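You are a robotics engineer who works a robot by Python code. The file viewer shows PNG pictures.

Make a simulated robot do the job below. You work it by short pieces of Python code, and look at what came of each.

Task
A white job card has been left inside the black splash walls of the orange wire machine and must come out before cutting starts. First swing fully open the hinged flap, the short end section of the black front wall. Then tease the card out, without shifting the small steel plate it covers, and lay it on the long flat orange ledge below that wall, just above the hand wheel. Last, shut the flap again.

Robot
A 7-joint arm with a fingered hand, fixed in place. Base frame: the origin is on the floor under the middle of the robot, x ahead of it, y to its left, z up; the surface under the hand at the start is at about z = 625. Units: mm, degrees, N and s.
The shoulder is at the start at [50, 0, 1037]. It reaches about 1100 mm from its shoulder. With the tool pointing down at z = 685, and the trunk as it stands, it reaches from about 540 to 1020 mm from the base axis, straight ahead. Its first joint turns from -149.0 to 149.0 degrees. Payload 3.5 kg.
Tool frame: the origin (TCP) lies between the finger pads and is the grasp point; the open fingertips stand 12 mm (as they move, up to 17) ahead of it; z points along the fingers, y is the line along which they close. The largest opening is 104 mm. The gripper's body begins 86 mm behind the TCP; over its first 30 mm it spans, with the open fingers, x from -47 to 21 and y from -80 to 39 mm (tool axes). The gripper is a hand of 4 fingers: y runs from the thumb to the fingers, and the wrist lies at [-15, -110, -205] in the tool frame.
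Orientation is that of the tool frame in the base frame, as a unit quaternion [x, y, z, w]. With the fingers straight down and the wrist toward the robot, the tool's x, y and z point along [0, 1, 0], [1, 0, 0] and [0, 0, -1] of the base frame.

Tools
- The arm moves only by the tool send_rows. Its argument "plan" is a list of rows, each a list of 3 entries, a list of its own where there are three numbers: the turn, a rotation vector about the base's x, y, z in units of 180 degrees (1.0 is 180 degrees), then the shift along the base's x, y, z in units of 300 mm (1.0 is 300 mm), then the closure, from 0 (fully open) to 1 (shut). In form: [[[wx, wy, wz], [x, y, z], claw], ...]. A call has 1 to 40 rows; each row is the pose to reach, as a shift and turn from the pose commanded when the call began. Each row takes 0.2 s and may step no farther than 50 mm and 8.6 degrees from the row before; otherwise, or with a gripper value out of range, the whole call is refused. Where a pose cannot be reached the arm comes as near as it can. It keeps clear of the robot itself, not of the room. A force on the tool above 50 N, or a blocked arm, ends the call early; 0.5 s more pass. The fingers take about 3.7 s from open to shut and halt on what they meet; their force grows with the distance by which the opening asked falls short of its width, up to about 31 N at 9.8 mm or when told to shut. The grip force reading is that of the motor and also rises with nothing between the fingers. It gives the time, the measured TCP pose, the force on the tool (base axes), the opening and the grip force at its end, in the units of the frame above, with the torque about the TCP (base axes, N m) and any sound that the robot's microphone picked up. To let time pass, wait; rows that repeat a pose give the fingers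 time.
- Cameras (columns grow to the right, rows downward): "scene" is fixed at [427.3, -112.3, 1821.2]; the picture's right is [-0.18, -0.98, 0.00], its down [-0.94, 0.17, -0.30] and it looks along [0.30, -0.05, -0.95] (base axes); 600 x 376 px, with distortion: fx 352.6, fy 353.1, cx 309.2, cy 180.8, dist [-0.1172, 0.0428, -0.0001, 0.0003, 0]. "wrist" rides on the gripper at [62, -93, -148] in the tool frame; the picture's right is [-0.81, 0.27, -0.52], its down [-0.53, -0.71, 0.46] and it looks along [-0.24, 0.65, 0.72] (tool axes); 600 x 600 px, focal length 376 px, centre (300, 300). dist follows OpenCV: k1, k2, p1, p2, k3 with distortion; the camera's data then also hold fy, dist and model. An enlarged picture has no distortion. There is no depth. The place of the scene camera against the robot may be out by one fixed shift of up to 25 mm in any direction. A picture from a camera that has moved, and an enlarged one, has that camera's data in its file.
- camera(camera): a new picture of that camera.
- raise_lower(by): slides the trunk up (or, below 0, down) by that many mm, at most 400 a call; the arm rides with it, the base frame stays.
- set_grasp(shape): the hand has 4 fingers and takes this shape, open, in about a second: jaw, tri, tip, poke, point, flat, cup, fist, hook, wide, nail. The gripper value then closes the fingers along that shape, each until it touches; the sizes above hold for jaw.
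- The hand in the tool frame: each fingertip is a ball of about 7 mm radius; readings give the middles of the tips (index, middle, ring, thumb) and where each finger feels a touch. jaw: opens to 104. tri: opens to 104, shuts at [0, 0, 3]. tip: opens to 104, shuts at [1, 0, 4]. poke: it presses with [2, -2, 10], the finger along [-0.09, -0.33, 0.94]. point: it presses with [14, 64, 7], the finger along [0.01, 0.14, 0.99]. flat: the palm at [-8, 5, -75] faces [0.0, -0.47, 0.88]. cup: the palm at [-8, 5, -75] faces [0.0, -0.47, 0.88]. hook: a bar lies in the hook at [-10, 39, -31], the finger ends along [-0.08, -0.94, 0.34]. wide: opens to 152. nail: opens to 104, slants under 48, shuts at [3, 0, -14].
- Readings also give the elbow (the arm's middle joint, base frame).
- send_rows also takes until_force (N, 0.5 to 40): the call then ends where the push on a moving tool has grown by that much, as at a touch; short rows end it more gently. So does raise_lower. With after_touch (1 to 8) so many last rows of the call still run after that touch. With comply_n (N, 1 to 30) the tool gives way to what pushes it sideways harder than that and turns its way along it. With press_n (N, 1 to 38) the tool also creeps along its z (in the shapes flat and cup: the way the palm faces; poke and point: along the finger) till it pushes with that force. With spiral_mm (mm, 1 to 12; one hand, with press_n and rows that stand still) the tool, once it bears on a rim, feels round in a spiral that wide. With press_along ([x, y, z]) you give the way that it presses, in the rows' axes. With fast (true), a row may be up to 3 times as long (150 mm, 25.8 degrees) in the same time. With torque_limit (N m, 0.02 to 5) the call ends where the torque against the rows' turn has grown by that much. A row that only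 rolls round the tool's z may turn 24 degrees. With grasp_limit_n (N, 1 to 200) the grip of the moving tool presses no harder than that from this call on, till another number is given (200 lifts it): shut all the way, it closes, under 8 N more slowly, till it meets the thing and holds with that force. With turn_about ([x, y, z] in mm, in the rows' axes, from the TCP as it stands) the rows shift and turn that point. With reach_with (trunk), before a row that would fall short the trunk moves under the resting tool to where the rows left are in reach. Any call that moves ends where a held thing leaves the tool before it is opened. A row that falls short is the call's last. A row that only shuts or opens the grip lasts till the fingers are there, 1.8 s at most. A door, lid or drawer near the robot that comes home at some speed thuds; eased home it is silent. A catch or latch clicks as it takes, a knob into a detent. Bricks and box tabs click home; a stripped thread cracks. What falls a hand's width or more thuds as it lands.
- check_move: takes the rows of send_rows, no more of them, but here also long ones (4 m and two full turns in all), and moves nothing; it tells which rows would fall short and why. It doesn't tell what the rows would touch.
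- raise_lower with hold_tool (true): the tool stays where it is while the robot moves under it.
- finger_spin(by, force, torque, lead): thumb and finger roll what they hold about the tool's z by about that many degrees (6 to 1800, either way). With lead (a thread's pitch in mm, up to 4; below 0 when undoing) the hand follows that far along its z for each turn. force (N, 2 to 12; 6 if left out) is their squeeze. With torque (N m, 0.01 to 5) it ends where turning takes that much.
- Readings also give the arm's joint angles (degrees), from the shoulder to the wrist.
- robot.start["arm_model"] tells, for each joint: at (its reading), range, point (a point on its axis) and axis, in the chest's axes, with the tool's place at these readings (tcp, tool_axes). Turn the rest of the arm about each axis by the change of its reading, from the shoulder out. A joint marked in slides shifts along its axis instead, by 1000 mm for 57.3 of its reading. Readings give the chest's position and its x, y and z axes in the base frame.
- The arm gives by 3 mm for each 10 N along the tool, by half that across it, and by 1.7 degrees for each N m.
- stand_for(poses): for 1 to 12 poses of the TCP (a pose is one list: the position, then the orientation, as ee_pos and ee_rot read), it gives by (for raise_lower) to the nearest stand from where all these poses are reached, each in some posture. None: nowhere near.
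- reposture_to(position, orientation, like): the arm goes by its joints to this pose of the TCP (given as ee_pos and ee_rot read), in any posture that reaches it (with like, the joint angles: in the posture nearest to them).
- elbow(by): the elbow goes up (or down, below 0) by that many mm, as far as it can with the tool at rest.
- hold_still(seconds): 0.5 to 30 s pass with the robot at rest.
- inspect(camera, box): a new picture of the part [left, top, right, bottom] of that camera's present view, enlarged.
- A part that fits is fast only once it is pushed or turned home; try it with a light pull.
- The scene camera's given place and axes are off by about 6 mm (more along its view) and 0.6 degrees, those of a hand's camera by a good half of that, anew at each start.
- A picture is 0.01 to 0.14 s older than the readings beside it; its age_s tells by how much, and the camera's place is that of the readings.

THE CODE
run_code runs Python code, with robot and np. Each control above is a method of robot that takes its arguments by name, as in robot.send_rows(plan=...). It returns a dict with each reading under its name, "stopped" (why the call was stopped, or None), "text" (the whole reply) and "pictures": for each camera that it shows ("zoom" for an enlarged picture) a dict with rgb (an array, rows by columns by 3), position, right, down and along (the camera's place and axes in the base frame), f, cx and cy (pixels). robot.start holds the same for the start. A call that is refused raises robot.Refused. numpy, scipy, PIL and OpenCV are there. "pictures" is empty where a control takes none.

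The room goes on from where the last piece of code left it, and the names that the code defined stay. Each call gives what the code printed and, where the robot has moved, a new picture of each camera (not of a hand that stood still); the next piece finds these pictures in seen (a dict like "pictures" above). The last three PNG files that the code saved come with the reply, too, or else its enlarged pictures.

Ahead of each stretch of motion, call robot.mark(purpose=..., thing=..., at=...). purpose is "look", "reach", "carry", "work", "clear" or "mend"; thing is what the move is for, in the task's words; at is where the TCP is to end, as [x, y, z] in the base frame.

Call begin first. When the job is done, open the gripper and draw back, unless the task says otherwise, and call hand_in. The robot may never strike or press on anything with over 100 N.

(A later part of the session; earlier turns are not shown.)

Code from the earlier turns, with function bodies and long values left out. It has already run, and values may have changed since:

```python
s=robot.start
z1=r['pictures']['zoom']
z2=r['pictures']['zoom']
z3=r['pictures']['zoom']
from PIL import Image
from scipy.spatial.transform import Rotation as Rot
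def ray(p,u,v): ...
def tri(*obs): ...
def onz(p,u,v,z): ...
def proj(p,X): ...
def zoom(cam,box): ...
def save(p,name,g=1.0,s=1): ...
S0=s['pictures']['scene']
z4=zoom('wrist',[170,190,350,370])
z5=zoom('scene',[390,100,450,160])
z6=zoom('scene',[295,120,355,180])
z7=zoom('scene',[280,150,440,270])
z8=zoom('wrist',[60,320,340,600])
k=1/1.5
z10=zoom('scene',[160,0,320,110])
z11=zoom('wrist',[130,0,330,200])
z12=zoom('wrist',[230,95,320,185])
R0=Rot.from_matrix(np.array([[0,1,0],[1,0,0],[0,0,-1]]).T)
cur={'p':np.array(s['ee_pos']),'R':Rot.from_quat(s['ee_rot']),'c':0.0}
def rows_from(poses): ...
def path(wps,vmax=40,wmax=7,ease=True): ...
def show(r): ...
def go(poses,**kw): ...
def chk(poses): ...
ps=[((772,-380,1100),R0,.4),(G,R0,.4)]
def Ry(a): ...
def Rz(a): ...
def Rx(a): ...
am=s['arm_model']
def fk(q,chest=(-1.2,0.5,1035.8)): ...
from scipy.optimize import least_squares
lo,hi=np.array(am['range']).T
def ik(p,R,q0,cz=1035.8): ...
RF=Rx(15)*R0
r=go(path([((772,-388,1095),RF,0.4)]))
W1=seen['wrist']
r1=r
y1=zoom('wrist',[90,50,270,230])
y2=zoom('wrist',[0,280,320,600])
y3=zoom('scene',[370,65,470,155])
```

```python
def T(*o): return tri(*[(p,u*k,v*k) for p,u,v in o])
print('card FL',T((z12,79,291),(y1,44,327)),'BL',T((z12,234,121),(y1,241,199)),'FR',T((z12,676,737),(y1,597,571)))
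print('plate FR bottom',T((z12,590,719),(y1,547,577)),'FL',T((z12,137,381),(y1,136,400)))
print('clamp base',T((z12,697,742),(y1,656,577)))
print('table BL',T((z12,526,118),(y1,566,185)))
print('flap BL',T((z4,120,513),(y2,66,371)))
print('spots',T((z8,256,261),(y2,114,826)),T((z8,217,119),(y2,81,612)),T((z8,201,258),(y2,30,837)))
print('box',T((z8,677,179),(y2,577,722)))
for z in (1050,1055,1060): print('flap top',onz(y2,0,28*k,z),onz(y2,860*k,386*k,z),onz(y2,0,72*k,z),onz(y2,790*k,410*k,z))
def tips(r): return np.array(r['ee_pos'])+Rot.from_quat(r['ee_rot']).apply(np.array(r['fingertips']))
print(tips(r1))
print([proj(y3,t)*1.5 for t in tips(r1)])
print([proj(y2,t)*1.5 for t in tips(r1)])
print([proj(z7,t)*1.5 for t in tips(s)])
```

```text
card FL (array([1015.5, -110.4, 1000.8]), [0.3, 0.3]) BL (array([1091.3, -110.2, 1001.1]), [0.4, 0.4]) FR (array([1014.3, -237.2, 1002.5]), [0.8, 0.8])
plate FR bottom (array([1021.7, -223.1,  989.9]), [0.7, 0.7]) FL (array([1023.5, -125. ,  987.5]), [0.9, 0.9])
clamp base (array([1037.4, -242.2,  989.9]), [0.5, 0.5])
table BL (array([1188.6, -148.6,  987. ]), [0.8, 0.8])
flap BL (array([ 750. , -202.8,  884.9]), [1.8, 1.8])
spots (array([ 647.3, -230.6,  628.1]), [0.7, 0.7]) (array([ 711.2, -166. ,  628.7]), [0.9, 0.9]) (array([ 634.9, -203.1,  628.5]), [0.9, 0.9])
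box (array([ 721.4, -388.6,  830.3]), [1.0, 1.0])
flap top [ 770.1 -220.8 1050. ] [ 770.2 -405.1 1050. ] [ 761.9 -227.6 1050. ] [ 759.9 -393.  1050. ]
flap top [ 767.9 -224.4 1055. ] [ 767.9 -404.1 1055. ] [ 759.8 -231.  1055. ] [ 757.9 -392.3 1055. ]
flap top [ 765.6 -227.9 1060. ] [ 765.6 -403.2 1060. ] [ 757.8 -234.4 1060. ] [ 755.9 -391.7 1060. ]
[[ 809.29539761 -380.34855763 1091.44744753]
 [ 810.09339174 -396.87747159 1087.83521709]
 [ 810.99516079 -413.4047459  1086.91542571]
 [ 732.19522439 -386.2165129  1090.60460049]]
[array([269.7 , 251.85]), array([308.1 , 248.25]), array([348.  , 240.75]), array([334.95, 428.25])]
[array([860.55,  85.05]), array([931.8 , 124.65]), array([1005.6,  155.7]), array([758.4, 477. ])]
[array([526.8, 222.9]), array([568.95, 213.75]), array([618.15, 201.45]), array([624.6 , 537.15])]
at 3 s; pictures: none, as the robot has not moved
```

```python
OBS={ # 900-px scale
'cFL':[(z12,79,291),(y1,44,327),(z10,612,356)],
'cBL':[(z12,234,121),(y1,241,199),(z10,593,246)],
'cFR':[(z12,676,737),(y1,597,571),(z10,830,323)],
'cBR':[(z12,779,547),(z10,807,215)],
'pFR':[(z12,590,719),(y1,547,577)],
'clampb':[(z12,697,742),(y1,656,577)],
'tBL':[(z12,526,118),(y1,566,185),(z10,636,120)],
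'fBL':[(z4,120,513),(y2,66,371),(z6,277*1.5,291*1.5)],
'fTL':[(z6,293*1.5,119*1.5),(z4,238*1.5,108*1.5)],
'fTLb':[(z6,286*1.5,88*1.5),(z4,247*1.5,83*1.5)],
'sp1':[(z8,256,261),(y2,114,826),(z7,312,318)],
'sp2':[(z8,217,119),(y2,81,612)],
'sp3':[(z8,201,258),(y2,30,837),(z7,282,337)],
'sp4':[(z7,106,301),(z8,60,81)],
'box':[(z8,677,179),(y2,577,722),(z7,553,100)],
'wire':[(z10,439,377),(z11,254,450),(W1,43*1.5,107*1.5)],
'red':[(z2,397*1.5,49*1.5),(z3,540*1.5,181*1.5),(W1,311*1.5,66*1.5)],
'fBR':[(z5,416*1.5,292*1.5),(W1,394*1.5,561*1.5)],
}
t1=tips(r1);t0=tips(s)
KNOWN=[(y3,281,234,t1[0]),(y3,318,233,t1[1]),(y3,358,225,t1[2]),(y3,343,410,t1[3]),(y2,856,95,t1[0]),(z4,476*1.5,328*1.5,t0[0]),(z4,556*1.5,377*1.5,t0[1])]
def corr(p,x):
    q=dict(p);B=np.array([p['right'],p['down'],p['along']]).T
    if p['position'][2]>1800: t,w=x[0:3],x[3:6]
    else: t,w=x[6:9],x[9:12]
    q['position']=p['position']+B@t;B2=B@Rot.from_rotvec(np.radians(w)).as_matrix()
    q['right'],q['down'],q['along']=B2.T;return q
def aerr(p,u,v,X):
    o,d=ray(p,u*k,v*k);e=X-o;n=np.linalg.norm(e);return np.cross(d,e/n),n
def BA():
    global CX,PT
    names=list(OBS)
    x0=np.r_[np.zeros(12),np.concatenate([T(*OBS[n])[0] for n in names])]
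    def f(x):
        res=[x[0:3]/15,x[3:6]/0.5,x[6:9]/3,x[9:12]/0.3]
        for i,n in enumerate(names):
            for p,u,v in OBS[n]:
                e,d=aerr(corr(p,x),u,v,x[12+3*i:15+3*i]);res.append(e*d/np.hypot(0.4,d*0.001))
        for p,u,v,X in KNOWN:
            e,d=aerr(corr(p,x),u,v,X);res.append(e*d/1.0)
        return np.concatenate(res)
    o=least_squares(f,x0,loss='soft_l1');CX=o.x[:12];PT={n:o.x[12+3*i:15+3*i] for i,n in enumerate(names)}
    print(CX.round(2),o.cost)
    for n in names: print(n,PT[n].round(1),TC(*OBS[n])[1])
def TC(*o): return tri(*[(corr(p,CX),u*k,v*k) for p,u,v in o])
def OZ(p,u,v,z): return onz(corr(p,CX),u*k,v*k,z)
BA()
z=PT['fTLb'][2]
print('flap top',OZ(y2,0,28,z),OZ(y2,860,386,z),OZ(y2,0,72,z),OZ(y2,790,410,z))
print('TR',OZ(z5,318*1.5,120*1.5,z),OZ(z5,321*1.5,136*1.5,z),'side wall',OZ(z5,280*1.5,110*1.5,z),OZ(z5,310*1.5,106*1.5,z))
```

```text
[-5.12  7.64 -5.25 -0.09  0.04 -0.34  1.47 -1.97 -4.05  0.05 -0.29 -0.08] 12.354633663656166
cFL [1017.4 -105.3 1002.2] [0.1, 0.1, 0.1]
cBL [1093.8 -104.9 1002.4] [0.1, 0.2, 0.2]
cFR [1018.8 -232.8 1001.7] [0.7, 0.4, 0.8]
cBR [1093.7 -231.8 1002.5] [0.0, 0.0]
pFR [1025.7 -218.8  989.6] [0.3, 0.3]
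clampb [1042.1 -238.   989.3] [0.1, 0.1]
tBL [1192.7 -143.1  987.6] [0.1, 0.0, 0.1]
fBL [ 748.8 -200.   887.4] [0.9, 1.6, 0.8]
fTL [ 751.9 -201.2 1065.3] [0.1, 0.1]
fTLb [ 763.6 -199.4 1067.6] [0.8, 0.8]
sp1 [ 645.5 -227.2  627.6] [0.5, 0.4, 0.6]
sp2 [ 709.5 -162.1  628.8] [0.1, 0.1]
sp3 [ 632.9 -200.2  630.5] [1.2, 0.2, 1.4]
sp4 [684.8 -77.5 628.6] [0.6, 0.6]
box [ 721.2 -386.8  830.2] [0.3, 0.2, 0.4]
wire [1055.9    0.   951.6] [0.8, 0.2, 0.9]
red [1060.9 -303.  1118.6] [0.5, 0.3, 0.4]
fBR [ 753.3 -555.4  877.1] [0.3, 0.3]
flap top [ 762.8 -229.2 1067.6] [ 763.4 -402.  1067.6] [ 755.1 -235.7 1067.6] [ 753.8 -390.7 1067.6]
TR [ 763.2 -448.3 1067.6] [ 756.3 -447.5 1067.6] side wall [ 770.  -434.7 1067.6] [ 769.7 -446.8 1067.6]
at 3 s; pictures: none, as the robot has not moved
```

```python
robot.mark(purpose='reach',thing='hinged flap',at=[759,-358,1043])
P=path([((761,-374,1078),RF,0.45),((759,-358,1043),RF,0.6)],vmax=22)
P+= [(np.array([759,-358,1043.]),RF,1.0)]
r=go(P,grasp_limit_n=15)
```

```text
t: 6.6
ee_pos: [760.1, -359.0, 1042.3]
ee_rot: [0.7, 0.702, 0.092, -0.094]
wrist_force: [2.3, 0.2, -0.1]
moment: [0.06, -0.05, 0.05]
grip_width: 9.7
finger_force: 15.3
shape: jaw
fingertips: [[6.4, 13.1, 4.2], [-11.0, 13.7, 4.3], [-28.2, 14.0, 0.4], [0.1, -10.5, 1.0]]
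touch: [[6.4, 9.4, 3.7], [-10.8, 9.9, 4.4], [-28.3, 7.7, 0.2], [0.4, -3.9, 1.9]]
joint angles: [35.4, 105.2, 10.5, 10.2, 31.7, -81.3, -28.7]
elbow: [571.2, -372.3, 1208.3]
joints allow a turn about the tool's z of: [120.0, -30.0]
trunk travel left (down, up): [-522.0, 188.0]
chest position: [1.1, 0.9, 1036.4]
chest axes: [[1.0, 0.0, 0.0], [0.0, 1.0, 0.0002], [0.0, -0.0002, 1.0]]
at 7 s; pictures: scene, wrist
```

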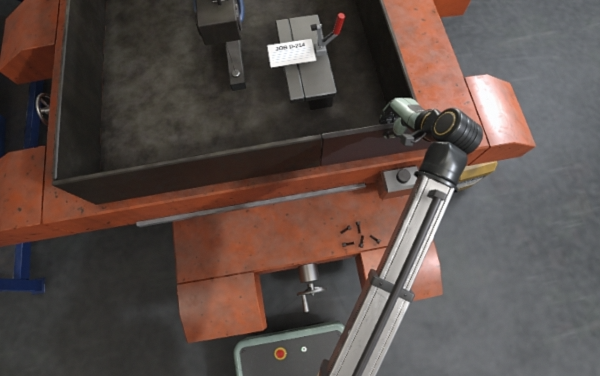

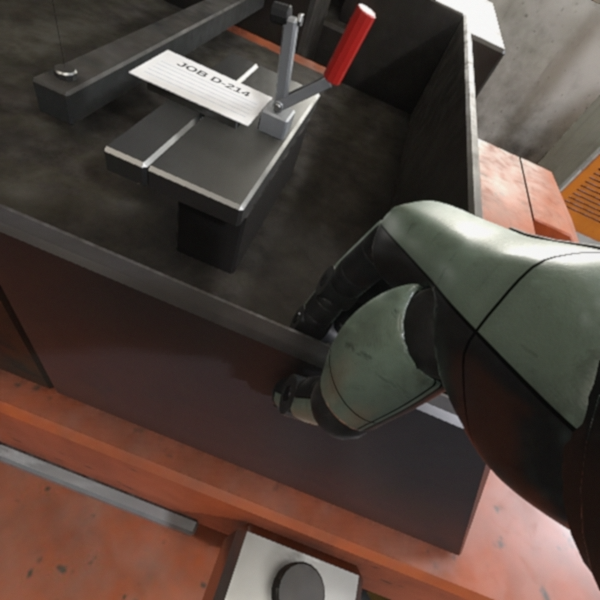

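```python
W2=seen['wrist'];r2=r
x1=zoom('wrist',[120,10,300,190]); save(x1,'a.png',0.6,1.5)
G=np.array([760.,-358.5,1043]);H=np.array([755.,-199,1043])
def arc(a,H=None,c=1.0):
    H=globals()['H'] if H is None else H
    Q=Rz(-a);return (H+Q.apply(G-H),Q*RF,c)
robot.mark(purpose='work',thing='hinged flap',at=list(arc(8)[0]))
r=go([arc(a) for a in (1,2.5,4.5,6.5,8)],until_force=15)
x2=zoom('scene',[300,95,460,195]); save(x2,'b.png',0.6,1.5)
```

```text
t: 8.1
ee_pos: [754.1, -357.5, 1042.7]
ee_rot: [0.72, 0.681, 0.1, -0.086]
wrist_force: [3.7, 0.8, -0.4]
moment: [0.01, -0.04, 0.11]
grip_width: 11.1
finger_force: 15.1
shape: jaw
fingertips: [[7.2, 15.0, 5.4], [-11.2, 17.5, 4.6], [-28.6, 18.2, 1.3], [-0.1, -7.0, 1.9]]
touch: [[5.1, 11.2, 5.2], [-12.1, 12.7, 4.4], [-28.8, 13.1, 1.1], [-0.2, -1.4, 1.6]]
joint angles: [35.5, 105.4, 10.2, 9.9, 30.7, -79.1, -26.0]
elbow: [558.7, -363.1, 1206.6]
joints allow a turn about the tool's z of: [120.0, -40.0]
trunk travel left (down, up): [-522.0, 188.0]
chest position: [1.1, 0.9, 1036.3]
chest axes: [[1.0, -0.0003, -0.0002], [0.0003, 1.0, 0.0002], [0.0002, -0.0002, 1.0]]
stopped in row 5: the force on the tool changed by as much as was asked; the commanded pose now lies on the row's line, as far along as the tool got
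at 8 s; pictures: scene, wrist, a.png, b.png
```

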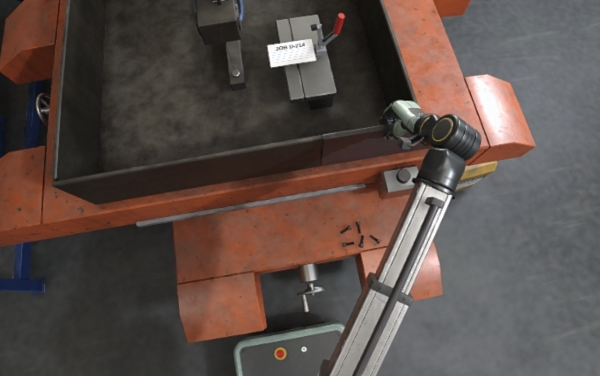

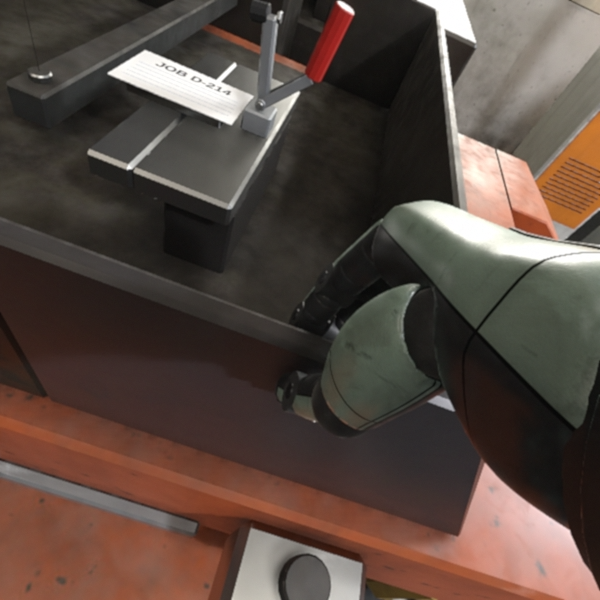

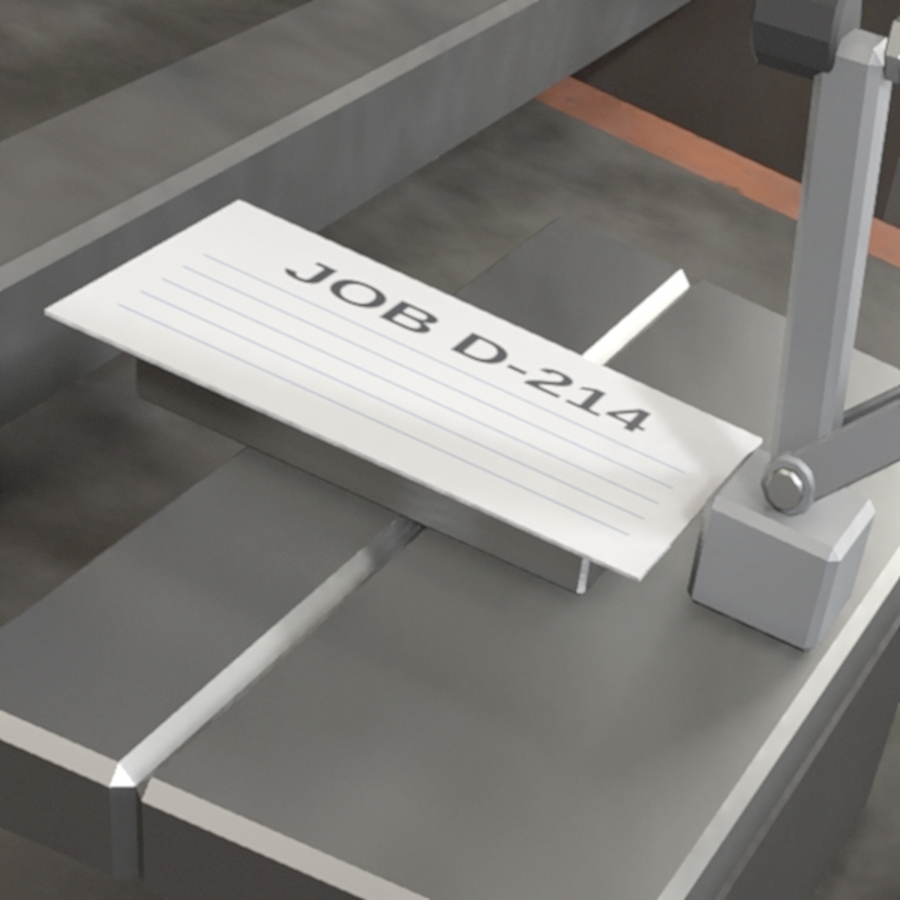

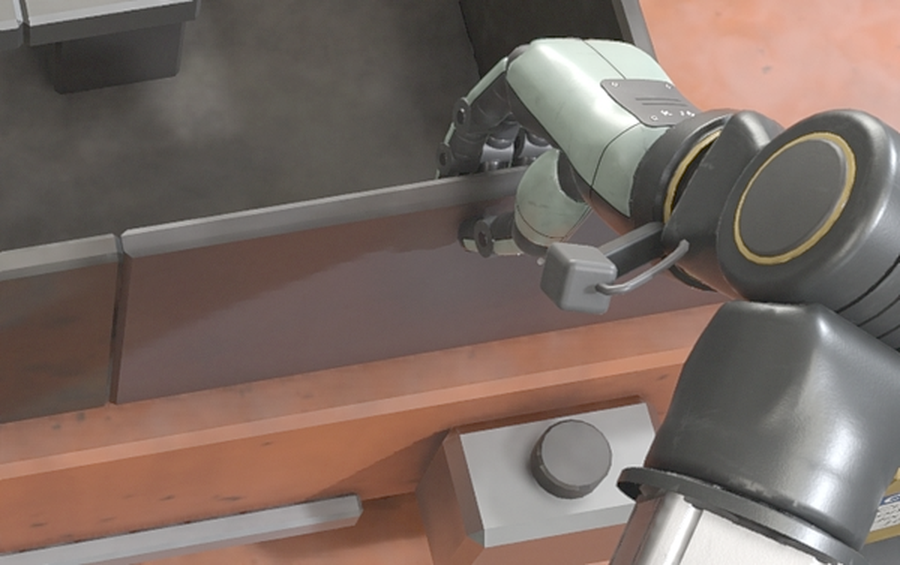

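```python
r3=r;W3=seen['wrist']
x3=zoom('scene',[295,120,355,180])
im=np.vstack([z6['rgb'],x3['rgb']]);save({'rgb':im},'a.png',0.6,1.5)
x4=zoom('wrist',[380,370,560,550]);save(x4,'b.png',0.6,1.5)
x5=zoom('wrist',[0,290,130,420]);save(x5,'c.png',0.6,1.5)
print(proj(corr(x4,CX),PT['fBR'])*1.5,proj(corr(x5,CX),PT['fBL'])*1.5,proj(corr(W2,CX),PT['fBR']),proj(corr(W3,CX),PT['fBR']))
print(tips(r2).round(1),tips(r3).round(1))
```

```text
[369.6 831.9] [313.95 752.7 ] [455.2 555.5] [453.9 536.4]
[[ 773.2 -351.7 1039.9]
 [ 773.8 -368.5 1035.2]
 [ 774.2 -386.1 1034.5]
 [ 749.6 -358.7 1041.4]] [[ 769.6 -350.  1039.6]
 [ 771.1 -368.1 1035.6]
 [ 770.8 -385.8 1034.2]
 [ 747.2 -356.7 1040.8]]
at 8 s; pictures: a.png, b.png, c.png
```

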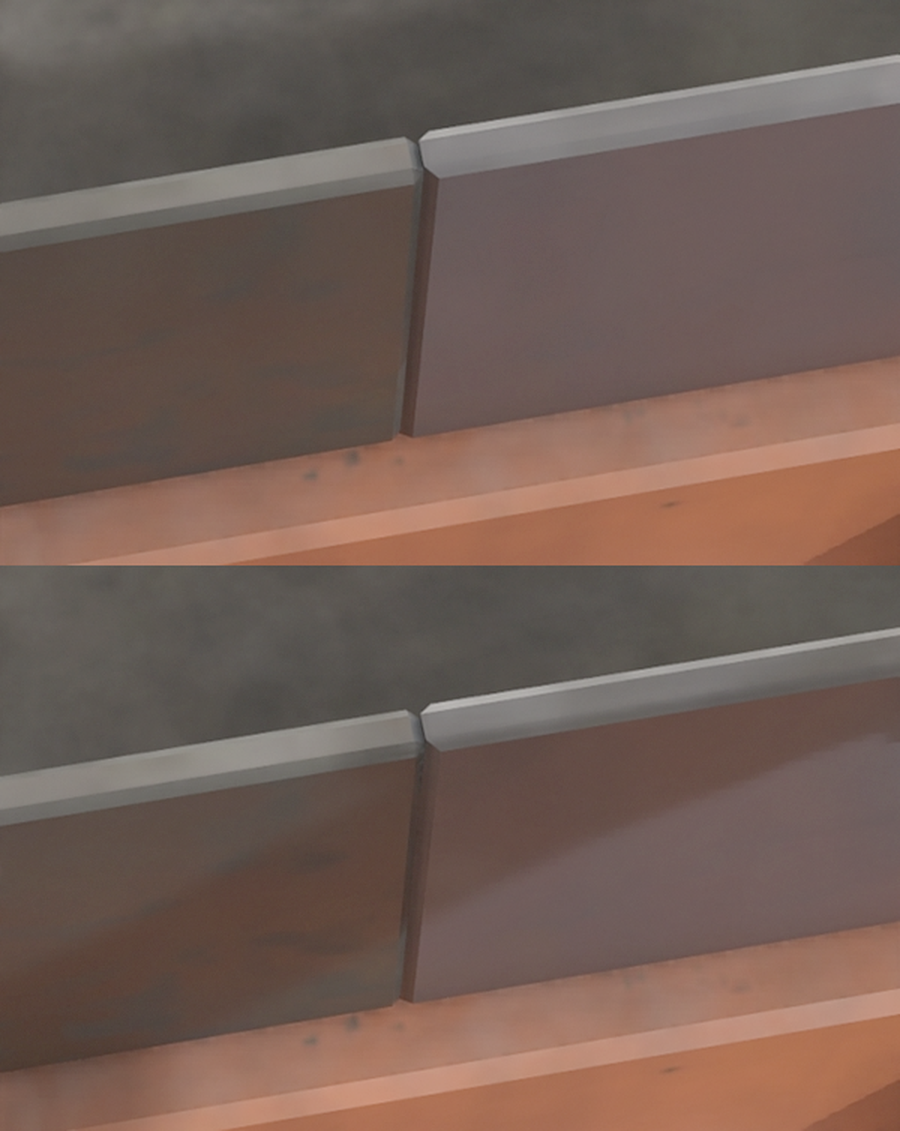

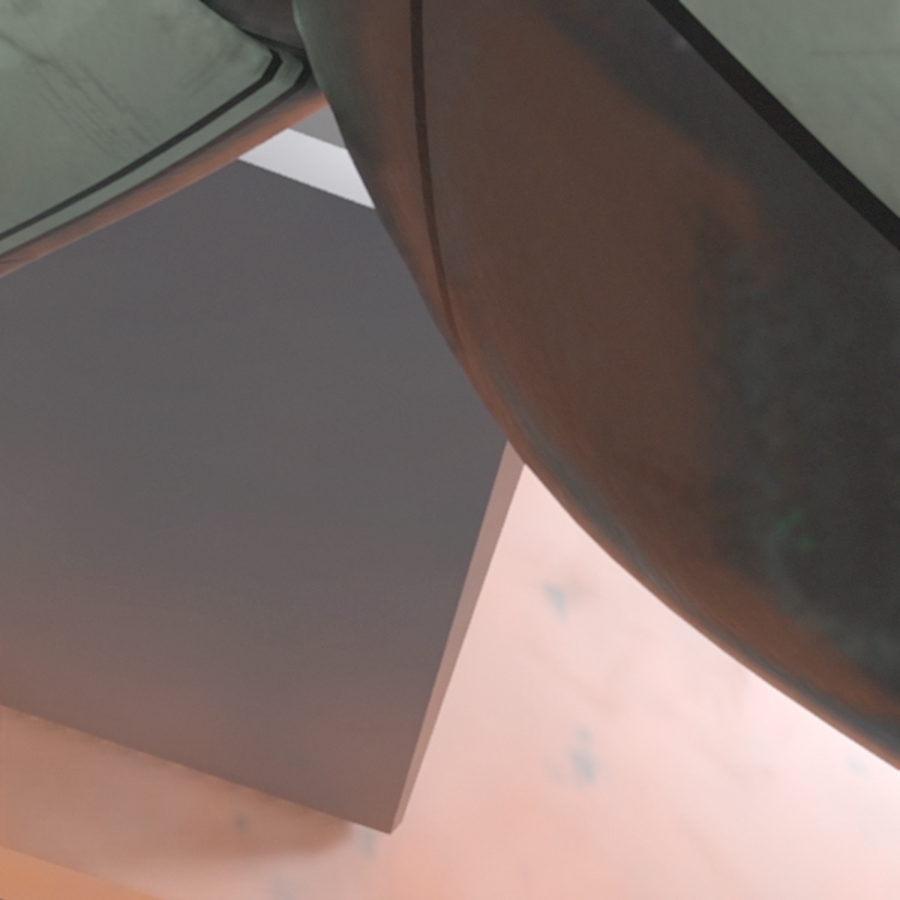

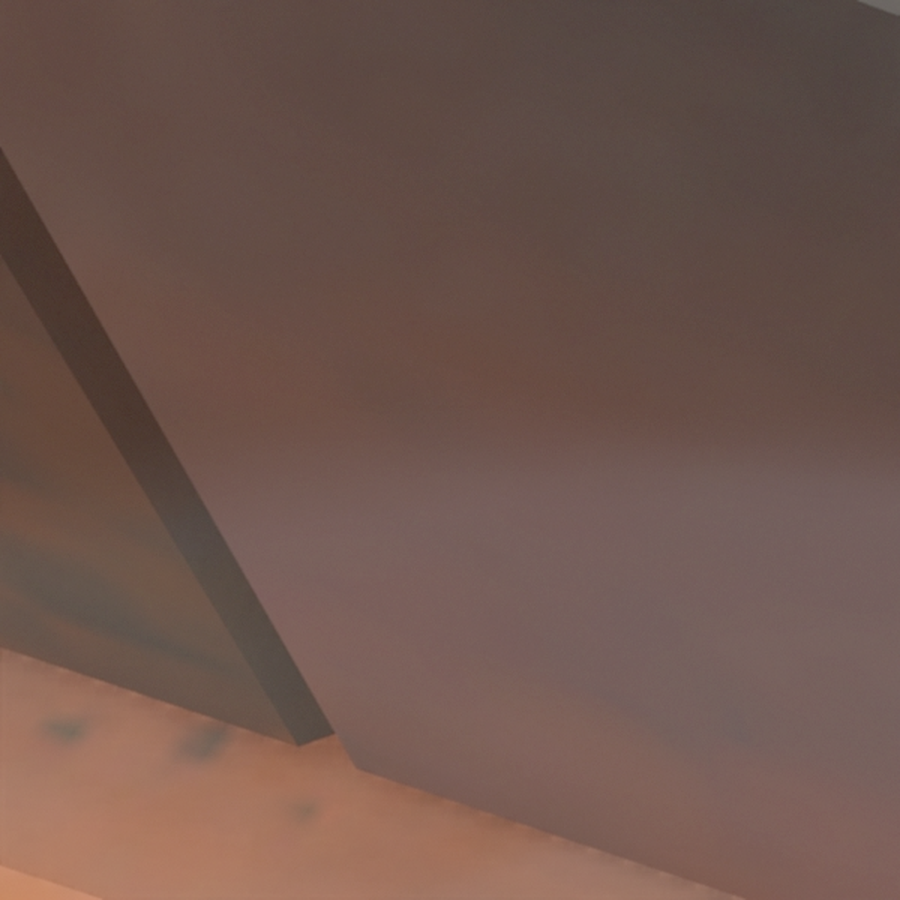

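```python
x6=zoom('scene',[30,140,190,240]);save(x6,'a.png',0.55,1.5)
S3=robot.camera(camera='scene')['pictures']['scene']
d=np.abs(S3['rgb'].astype(float)-S0['rgb']).mean(2);Image.fromarray(np.clip(d*10,0,255).astype(np.uint8)).resize((1200,752)).save('b.png')
x7=zoom('scene',[240,0,380,120])
save({'rgb':np.vstack([z2['rgb'],x7['rgb']])},'c.png',0.6,1.5)
```

```text
at 8 s; pictures: a.png, b.png, c.png
```

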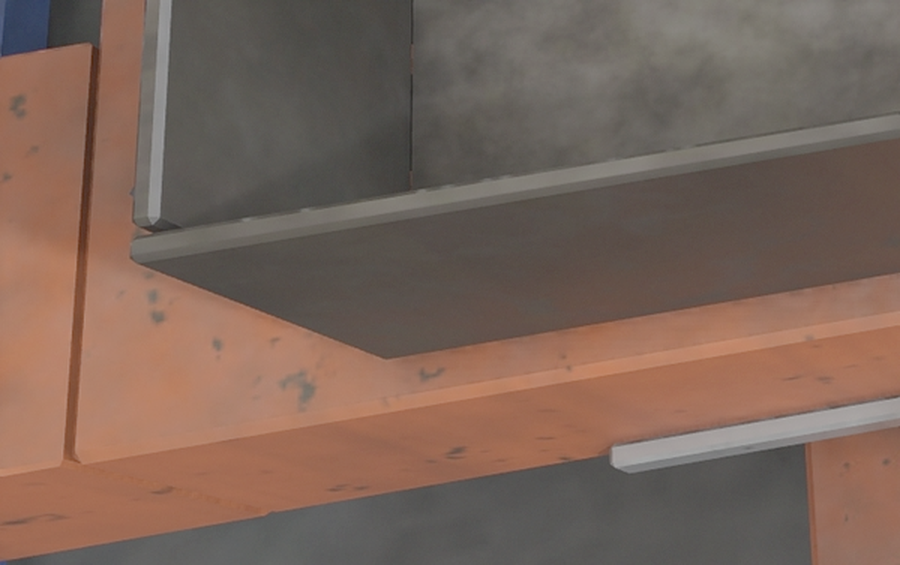

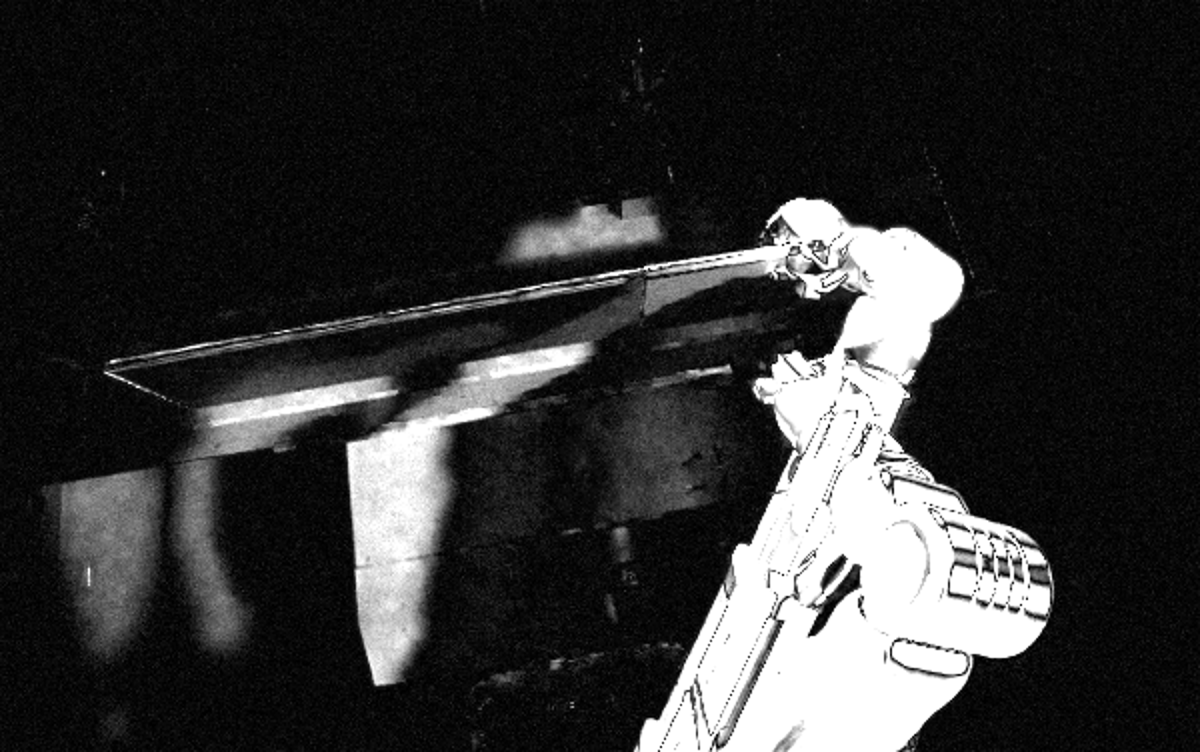

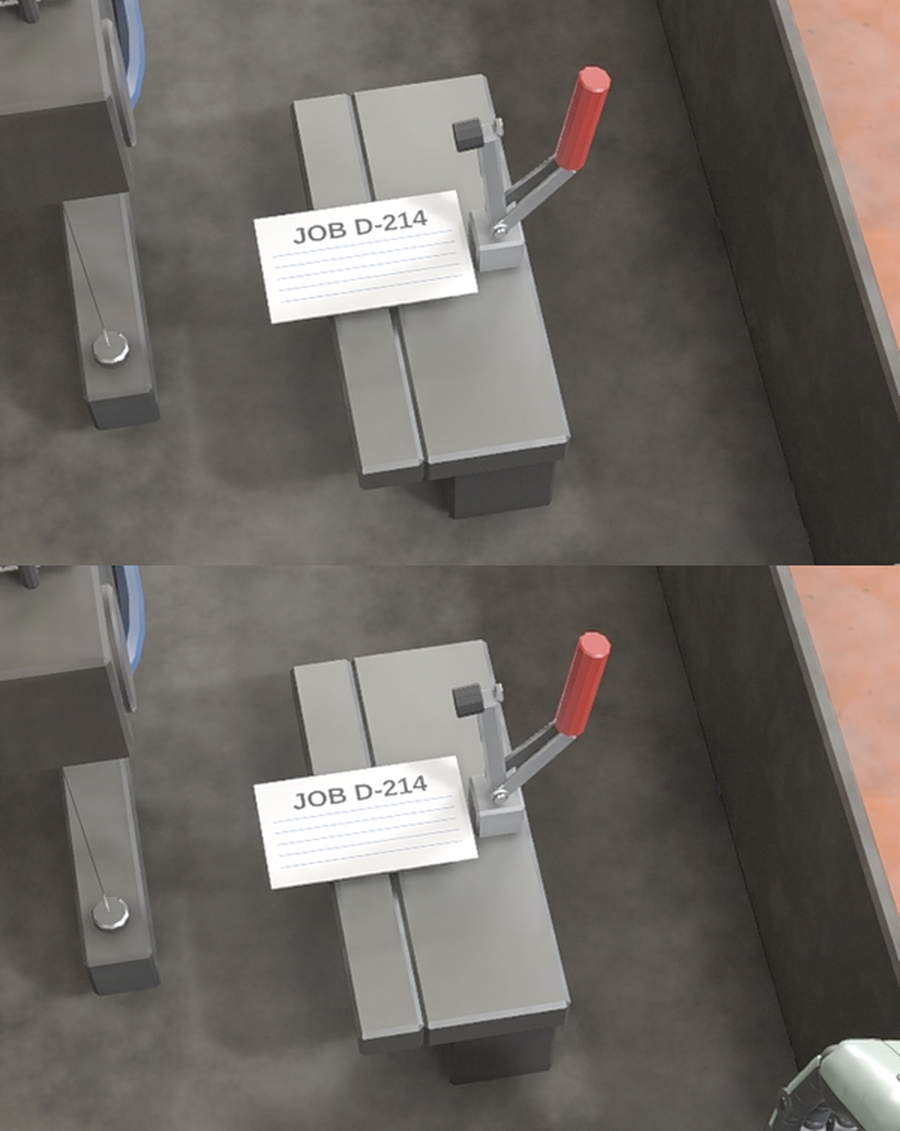

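```python
from scipy.ndimage import map_coordinates, gaussian_filter
x8=zoom('scene',[300,90,460,190])
def prof(p,u,v,slope,w=12,h=14):
    g=p['rgb'].astype(float)[:,:,0]
    vs=np.arange(-h,h+.01,0.05);us=np.arange(-w,w+1)
    a=np.mean([map_coordinates(g,[v+vs+slope*du,np.full_like(vs,u+du)],order=1) for du in us],0)
    d=np.abs(gaussian_filter(a,16,order=1));return round(v+vs[np.argmax(d)],2)
for name,(A,B),pts in [('wall top',(z6,x3),[(u,136-43*u/270) for u in (30,130,240)]),('flap top',(z6,x3),[(u,87-50*(u-286)/314) for u in (310,400,500,580)]),
   ('wall bot',(z6,x3),[(u,337-45*u/262) for u in (30,130,240)]),('flap bot',(z6,x3),[(u,291-53*(u-277)/323) for u in (300,400,500,580)]),
   ('z1 top',(z1,x8),[(u,170-58*(u-82)/374) for u in (100,150,200,250,280)]),('z1 bot',(z1,x8),[(u,288-73*(u-78)/438) for u in (100,170,240,310,380,440,465)])]:
    print(name,[(u,round(prof(B,u,v,-0.16,h=5)-prof(A,u,v,-0.16,h=5),2)) for u,v in pts], 'f',A['f'])
save({'rgb':np.vstack([z1['rgb'],x8['rgb']])},'a.png',0.6,1.5)
print(robot.check_move(plan=[[[0,0,0],[0,0,0],1]])['text'])
```

```text
wall top [(30, np.float64(4.85)), (130, np.float64(5.1)), (240, np.float64(5.2))] f 2204.1
flap top [(310, np.float64(4.3)), (400, np.float64(4.55)), (500, np.float64(4.8)), (580, np.float64(4.95))] f 2204.1
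wall bot [(30, np.float64(0.15)), (130, np.float64(0.05)), (240, np.float64(0.1))] f 2204.1
flap bot [(300, np.float64(0.05)), (400, np.float64(0.05)), (500, np.float64(0.0)), (580, np.float64(-0.05))] f 2204.1
z1 top [(100, np.float64(3.0)), (150, np.float64(3.0)), (200, np.float64(2.95)), (250, np.float64(2.95)), (280, np.float64(2.95))] f 1287.3
z1 bot [(100, np.float64(0.05)), (170, np.float64(0.05)), (240, np.float64(0.1)), (310, np.float64(0.0)), (380, np.float64(0.05)), (440, np.float64(0.05)), (465, np.float64(0.0))] f 1287.3
every row is in reach
fingertips at the last pose, as now bent (base frame): [[770.0, -351.0, 1041.0], [771.0, -369.0, 1037.0], [771.0, -386.0, 1036.0], [747.0, -357.0, 1042.0]]
at 8 s; pictures: scene, wrist, a.png
```

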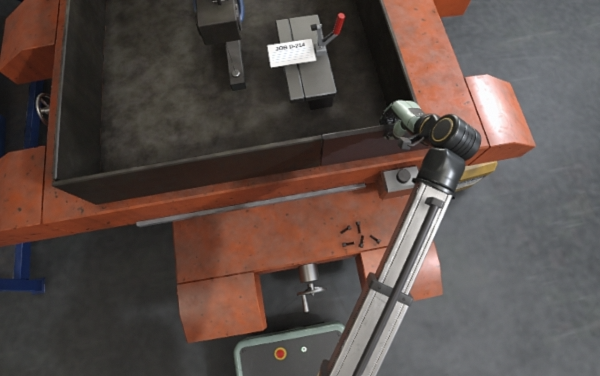

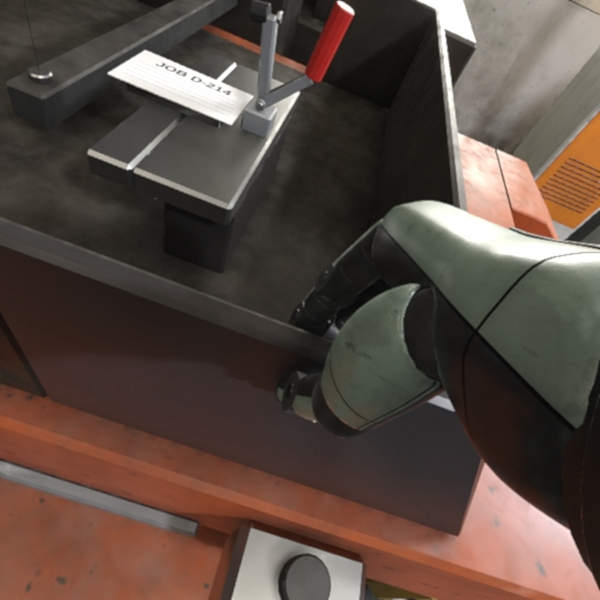

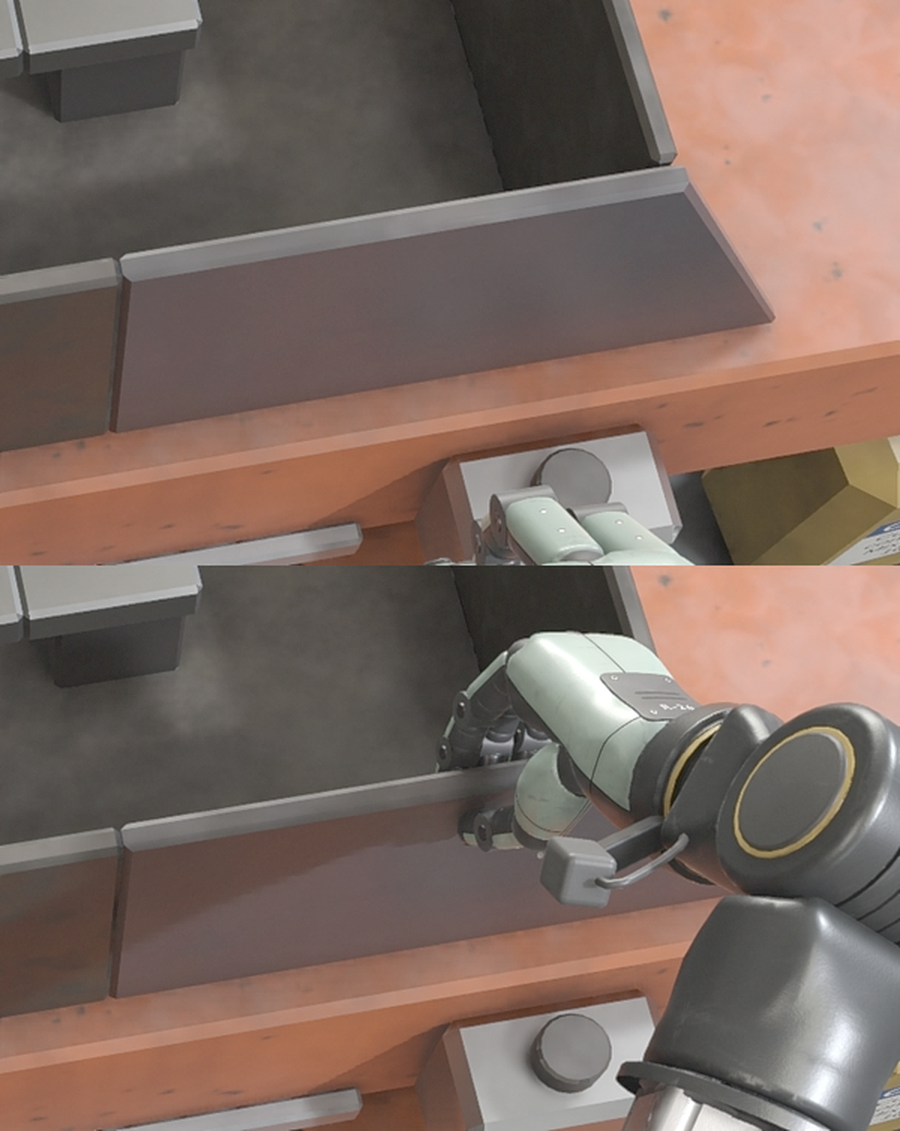

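```python
for cz in (1035.8,950,880,1150):
  for t0_,t1_ in ((20,20),(15,15),(30,30),(25,5)):
    q=np.array(r3['joint angles']);out=[]
    G2=np.array([760,-490,950.]);H2=np.array([755,-199,950.])
    for a in range(0,136,15):
        Q=Rz(-a);t=t0_+(t1_-t0_)*min(a,90)/90
        q,e=ik(H2+Q.apply(G2-H2),Q*Rx(t)*R0,q,cz);out.append(f"{a}:({q[1]:.0f},{q[2]:.1f},{q[5]:.0f}|{e:.0f})")
    print(cz,t0_,t1_,' '.join(out))
```

```text
1035.8 20 20 0:(97,12.5,-81|0) 15:(98,9.8,-75|0) 30:(99,7.0,-69|0) 45:(101,4.1,-64|0) 60:(103,1.5,-62|0) 75:(106,0.0,-69|10) 90:(107,0.0,-85|28) 105:(105,0.0,-98|10) 120:(103,1.5,-110|0) 135:(101,3.4,-115|24)
1035.8 15 15 0:(98,12.2,-79|0) 15:(98,9.6,-73|0) 30:(100,6.9,-68|0) 45:(101,4.2,-64|0) 60:(104,1.7,-64|0) 75:(106,0.0,-70|2) 90:(107,0.0,-87|16) 105:(106,0.0,-99|0) 120:(103,1.9,-113|0) 135:(101,3.5,-115|32)
1035.8 30 30 0:(96,13.1,-86|0) 15:(96,10.3,-78|0) 30:(97,7.2,-71|0) 45:(99,4.1,-63|0) 60:(101,1.2,-58|0) 75:(105,0.0,-65|27) 90:(107,0.0,-82|50) 105:(104,0.0,-95|32) 120:(101,0.7,-105|0) 135:(99,3.3,-115|10)
1035.8 25 5 0:(96,12.8,-84|0) 15:(98,9.9,-75|0) 30:(99,7.0,-68|0) 45:(101,4.2,-64|0) 60:(104,1.9,-66|0) 75:(106,0.4,-75|0) 90:(107,0.3,-91|0) 105:(106,1.0,-106|0) 120:(104,2.3,-115|14) 135:(102,3.6,-115|48)
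950 20 20 0:(103,12.9,-86|0) 15:(104,10.3,-80|0) 30:(106,7.5,-75|0) 45:(109,4.8,-72|0) 60:(113,2.3,-72|0) 75:(117,0.4,-77|0) 90:(119,0.0,-90|6) 105:(117,0.4,-104|0) 120:(113,2.0,-115|9) 135:(110,3.4,-115|49)
950 15 15 0:(103,12.7,-83|0) 15:(105,10.1,-78|0) 30:(107,7.5,-74|0) 45:(110,4.8,-72|0) 60:(114,2.5,-74|0) 75:(117,0.8,-81|0) 90:(118,0.2,-93|0) 105:(117,0.9,-107|0) 120:(113,2.1,-115|20) 135:(110,3.4,-115|58)
950 30 30 0:(101,13.5,-90|0) 15:(103,10.7,-83|0) 30:(105,7.7,-76|0) 45:(108,4.7,-71|0) 60:(111,1.9,-68|0) 75:(116,0.0,-72|7) 90:(119,0.0,-87|28) 105:(116,0.0,-99|13) 120:(112,1.4,-112|0) 135:(108,3.2,-115|33)
950 25 5 0:(102,13.2,-88|0) 15:(104,10.4,-80|0) 30:(107,7.5,-75|0) 45:(110,4.8,-72|0) 60:(114,2.6,-75|0) 75:(117,1.3,-85|0) 90:(117,1.2,-100|0) 105:(116,1.9,-114|0) 120:(113,2.3,-115|42) 135:(110,3.5,-115|76)
880 20 20 0:(107,13.5,-89|0) 15:(109,10.9,-84|0) 30:(112,8.2,-80|0) 45:(116,5.5,-78|0) 60:(120,3.2,-79|0) 75:(125,1.5,-85|0) 90:(127,0.8,-96|0) 105:(125,1.5,-110|0) 120:(120,2.4,-115|28) 135:(116,3.6,-115|68)
880 15 15 0:(108,13.2,-87|0) 15:(110,10.7,-83|0) 30:(113,8.1,-80|0) 45:(116,5.6,-79|0) 60:(121,3.4,-81|0) 75:(125,1.9,-88|0) 90:(126,1.3,-100|0) 105:(124,1.9,-113|0) 120:(120,2.5,-115|39) 135:(117,3.7,-115|77)
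880 30 30 0:(106,13.9,-93|0) 15:(108,11.2,-87|0) 30:(110,8.3,-81|0) 45:(114,5.4,-77|0) 60:(119,2.7,-75|0) 75:(124,0.7,-78|0) 90:(128,0.0,-89|4) 105:(125,0.5,-103|0) 120:(120,2.1,-115|6) 135:(115,3.5,-115|50)
880 25 5 0:(106,13.7,-91|0) 15:(109,10.9,-85|0) 30:(112,8.2,-80|0) 45:(116,5.6,-79|0) 60:(121,3.6,-82|0) 75:(124,2.4,-92|0) 90:(125,2.2,-106|0) 105:(123,2.4,-115|17) 120:(120,2.7,-115|63) 135:(117,3.8,-115|97)
1150 20 20 0:(89,12.4,-75|0) 15:(89,9.6,-68|0) 30:(89,6.8,-60|0) 45:(89,3.9,-52|0) 60:(88,1.2,-47|0) 75:(90,0.0,-55|21) 90:(90,0.0,-73|39) 105:(88,0.0,-87|19) 120:(88,1.2,-99|0) 135:(89,3.8,-112|0)
1150 15 15 0:(90,12.0,-72|0) 15:(90,9.4,-65|0) 30:(90,6.6,-58|0) 45:(89,3.9,-52|0) 60:(89,1.4,-50|0) 75:(90,0.0,-58|12) 90:(90,0.0,-75|27) 105:(89,0.0,-88|9) 120:(89,1.5,-102|0) 135:(89,4.1,-114|0)
1150 30 30 0:(88,13.0,-80|0) 15:(88,10.1,-72|0) 30:(87,7.1,-63|0) 45:(87,3.9,-53|0) 60:(86,1.0,-43|0) 75:(88,0.0,-49|37) 90:(89,0.0,-69|61) 105:(86,0.0,-84|39) 120:(86,0.5,-94|0) 135:(87,3.4,-108|0)
1150 25 5 0:(89,12.7,-78|0) 15:(89,9.7,-68|0) 30:(89,6.7,-59|0) 45:(89,3.9,-52|0) 60:(90,1.5,-51|0) 75:(90,0.0,-61|0) 90:(90,0.0,-79|4) 105:(90,0.6,-94|0) 120:(90,2.3,-108|0) 135:(90,4.3,-115|9)
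at 8 s; pictures: none, as the robot has not moved
```

```python
robot.mark(purpose='mend',thing='black front wall',at=[763,-358.5,1043])
r=go(path([((763,-358.5,1043),RF,1.0)],vmax=4,wmax=1.5,ease=False),until_force=15)
x9=zoom('scene',[295,120,355,180])
print([(u,float(round(prof(x9,u,v,-0.16,h=7)-prof(z6,u,v,-0.16,h=7),2))) for u,v in [(u,136-43*u/270) for u in (30,130,240)]])
```

```text
t: 9.4
ee_pos: [760.0, -359.0, 1042.0]
ee_rot: [0.702, 0.7, 0.094, -0.093]
wrist_force: [-7.0, 1.2, -1.7]
moment: [0.0, 0.03, -0.01]
grip_width: 10.1
finger_force: 14.7
shape: jaw
fingertips: [[6.5, 12.3, 3.2], [-11.1, 12.8, 3.3], [-28.2, 13.8, 0.2], [0.0, -9.7, 2.3]]
touch: [[6.9, 7.9, 3.9], [-11.4, 7.9, 2.6], [-27.1, 8.5, 0.0], [0.2, -4.7, 2.5]]
joint angles: [35.4, 105.3, 10.5, 10.3, 31.5, -81.1, -28.2]
elbow: [569.7, -369.7, 1213.3]
joints allow a turn about the tool's z of: [120.0, -30.0]
trunk travel left (down, up): [-522.0, 188.0]
chest position: [-1.2, 0.3, 1036.0]
chest axes: [[1.0, -0.0001, 0.0007], [0.0001, 1.0, 0.0003], [-0.0007, -0.0003, 1.0]]
[(30, 0.65), (130, 0.65), (240, 0.75)]
at 9 s; pictures: scene, wrist, 053_zoom.png
```

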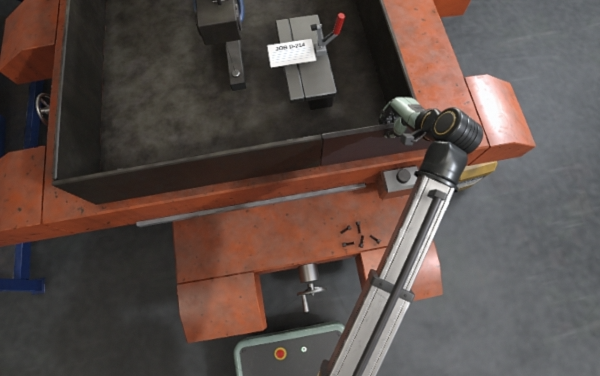

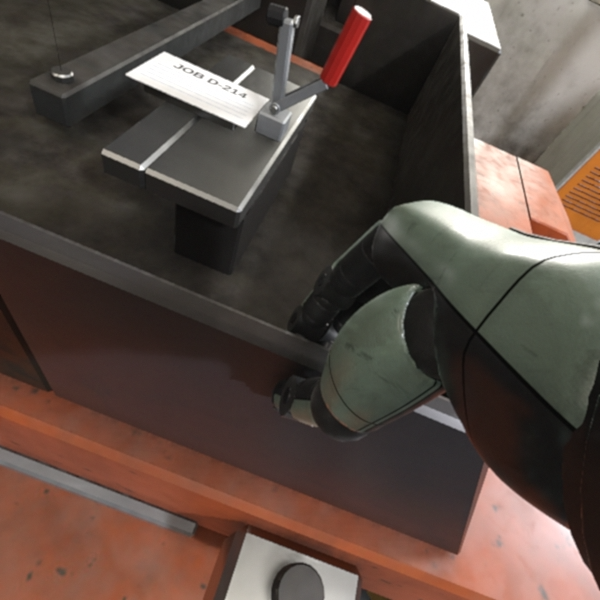

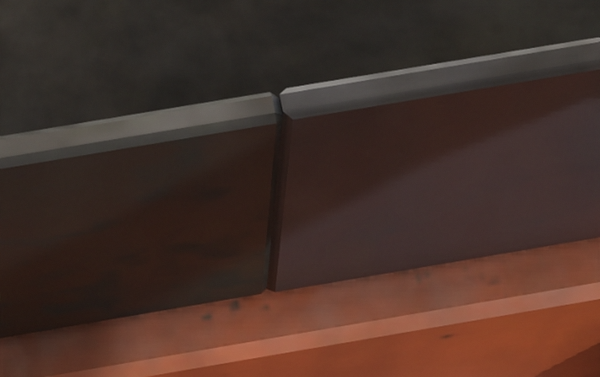

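```python
RG=Rx(20)*R0
G2=np.array([760.5,-479,958.])
robot.mark(purpose='reach',thing='hinged flap',at=list(G2))
p0=np.array([760.5,-358.5,1043.])
keep=dict(cur);cur.update(p=p0,c=0.55)
P=[(p0,RF,0.55)]+path([((760.5,-372,1092),RF,0.55),((760.5,-420,1108),RF,0.55),((760.5,-482,1092),Rx(17)*R0,0.55),((760.5,-494,1020),RG,0.55),((760.5,-490,990),RG,0.55)],vmax=32)
cur.update(keep)
chk(P)
r=go(P)
```

```text
every row is in reach
fingertips at the last pose, as now bent (base frame): [[773.0, -483.0, 990.0], [773.0, -500.0, 985.0], [774.0, -517.0, 982.0], [751.0, -490.0, 989.0]]
t: 12.7
ee_pos: [759.2, -490.1, 990.7]
ee_rot: [0.697, 0.696, 0.123, -0.122]
wrist_force: [0.0, 0.2, 0.0]
moment: [-0.01, 0.0, -0.03]
grip_width: 46.4
finger_force: 0.2
shape: jaw
fingertips: [[5.9, 31.6, 4.0], [-10.8, 30.9, 4.3], [-27.5, 30.8, 0.3], [-1.4, -30.5, 2.5]]
joint angles: [43.8, 99.7, 12.8, 12.6, 38.2, -83.3, -35.9]
elbow: [578.5, -505.6, 1163.4]
joints allow a turn about the tool's z of: [100.0, -20.0]
trunk travel left (down, up): [-522.0, 188.0]
chest position: [-0.6, 0.2, 1035.6]
chest axes: [[1.0, 0.0, 0.0002], [0.0, 1.0, 0.0005], [-0.0002, -0.0005, 1.0]]
at 13 s; pictures: scene, wrist
```

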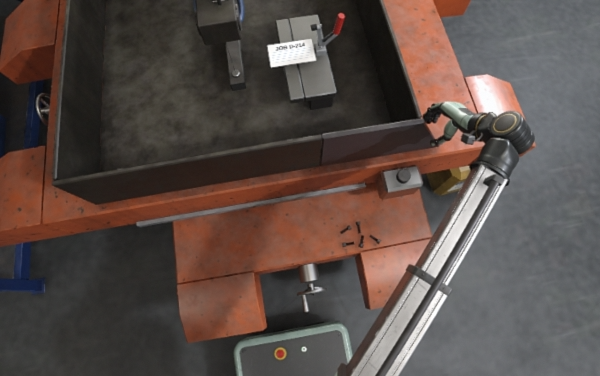

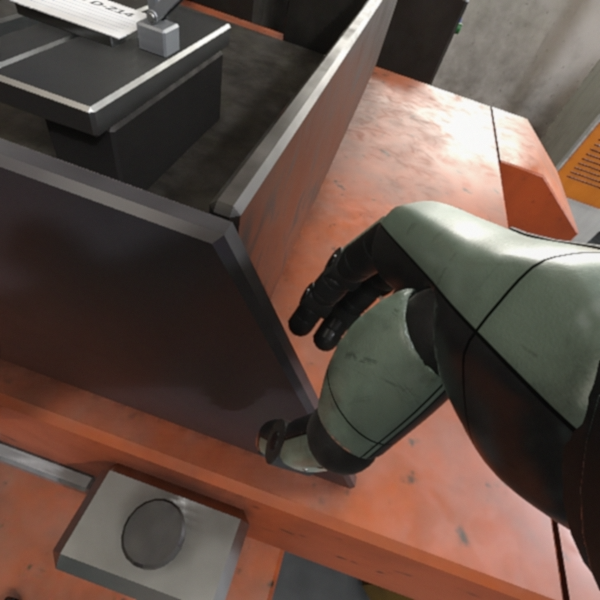

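```python
W4=seen['wrist'];r4=r
v1=zoom('wrist',[170,170,400,400]);save(v1,'a.png',0.6,1.5)
v2=zoom('wrist',[0,0,190,190]);save(v2,'b.png',0.6,1.5)
OBS['fBR'].append((W4,351*1.5,488*1.5))
OBS['cFL'].append((x1,45,311));OBS['cBL'].append((x1,239,200));OBS['cFR'].append((x1,640,578));OBS['cBR'].append((x1,762,439))
OBS['pFR'].append((x1,578,593));OBS['clampb'].append((x1,692,600));OBS['tBL'].append((x1,557,219))
OBS['pFL']=[(x1,137,395),(z12,137,381),(y1,136,400)]
OBS['fTR']=[(z5,317*1.5,148*1.5),(W4,214*1.5,245*1.5)]
BA()
```

```text
[-8.34  8.11  0.06 -0.04  0.38 -0.5   0.35 -2.45 -1.77 -0.07 -0.05 -0.45] 23.835968890542272
cFL [1016.8 -107.3  999.9] [0.2, 0.5, 0.3, 0.9]
cBL [1092.8 -106.8 1000. ] [0.2, 0.4, 0.2, 0.8]
cFR [1017.6 -234.4 1001.2] [0.5, 0.6, 1.0, 1.0]
cBR [1094.  -233.6 1000.8] [0.5, 0.5, 0.9]
pFR [1024.4 -220.5  988.8] [0.4, 0.6, 0.5]
clampb [1040.6 -239.6  988.7] [0.3, 0.6, 0.7]
tBL [1191.  -144.4  985.3] [0.4, 0.3, 0.5, 0.5]
fBL [ 749.3 -202.6  886.1] [1.1, 1.8, 0.8]
fTL [ 752.1 -202.5 1063.9] [0.1, 0.1]
fTLb [ 763.7 -200.7 1066.2] [0.7, 0.7]
sp1 [ 646.3 -231.6  626.4] [0.8, 0.1, 0.8]
sp2 [ 710.  -166.7  627.3] [0.5, 0.5]
sp3 [ 633.8 -204.8  629.3] [1.3, 0.3, 1.4]
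sp4 [686.1 -82.1 623.4] [0.5, 0.5]
box [ 722.1 -389.1  830.4] [0.5, 0.6, 0.7]
wire [1054.7   -2.4  948.5] [1.1, 0.3, 1.2]
red [1059.4 -302.9 1117.5] [0.8, 0.1, 0.9]
fBR [ 756.8 -561.4  868.5] [0.5, 0.5, 0.2]
pFL [1025.  -122.   986.7] [0.8, 0.4, 1.0]
fTR [ 754.3 -447.3 1062.2] [0.0, 0.0]
at 13 s; pictures: a.png, b.png
```

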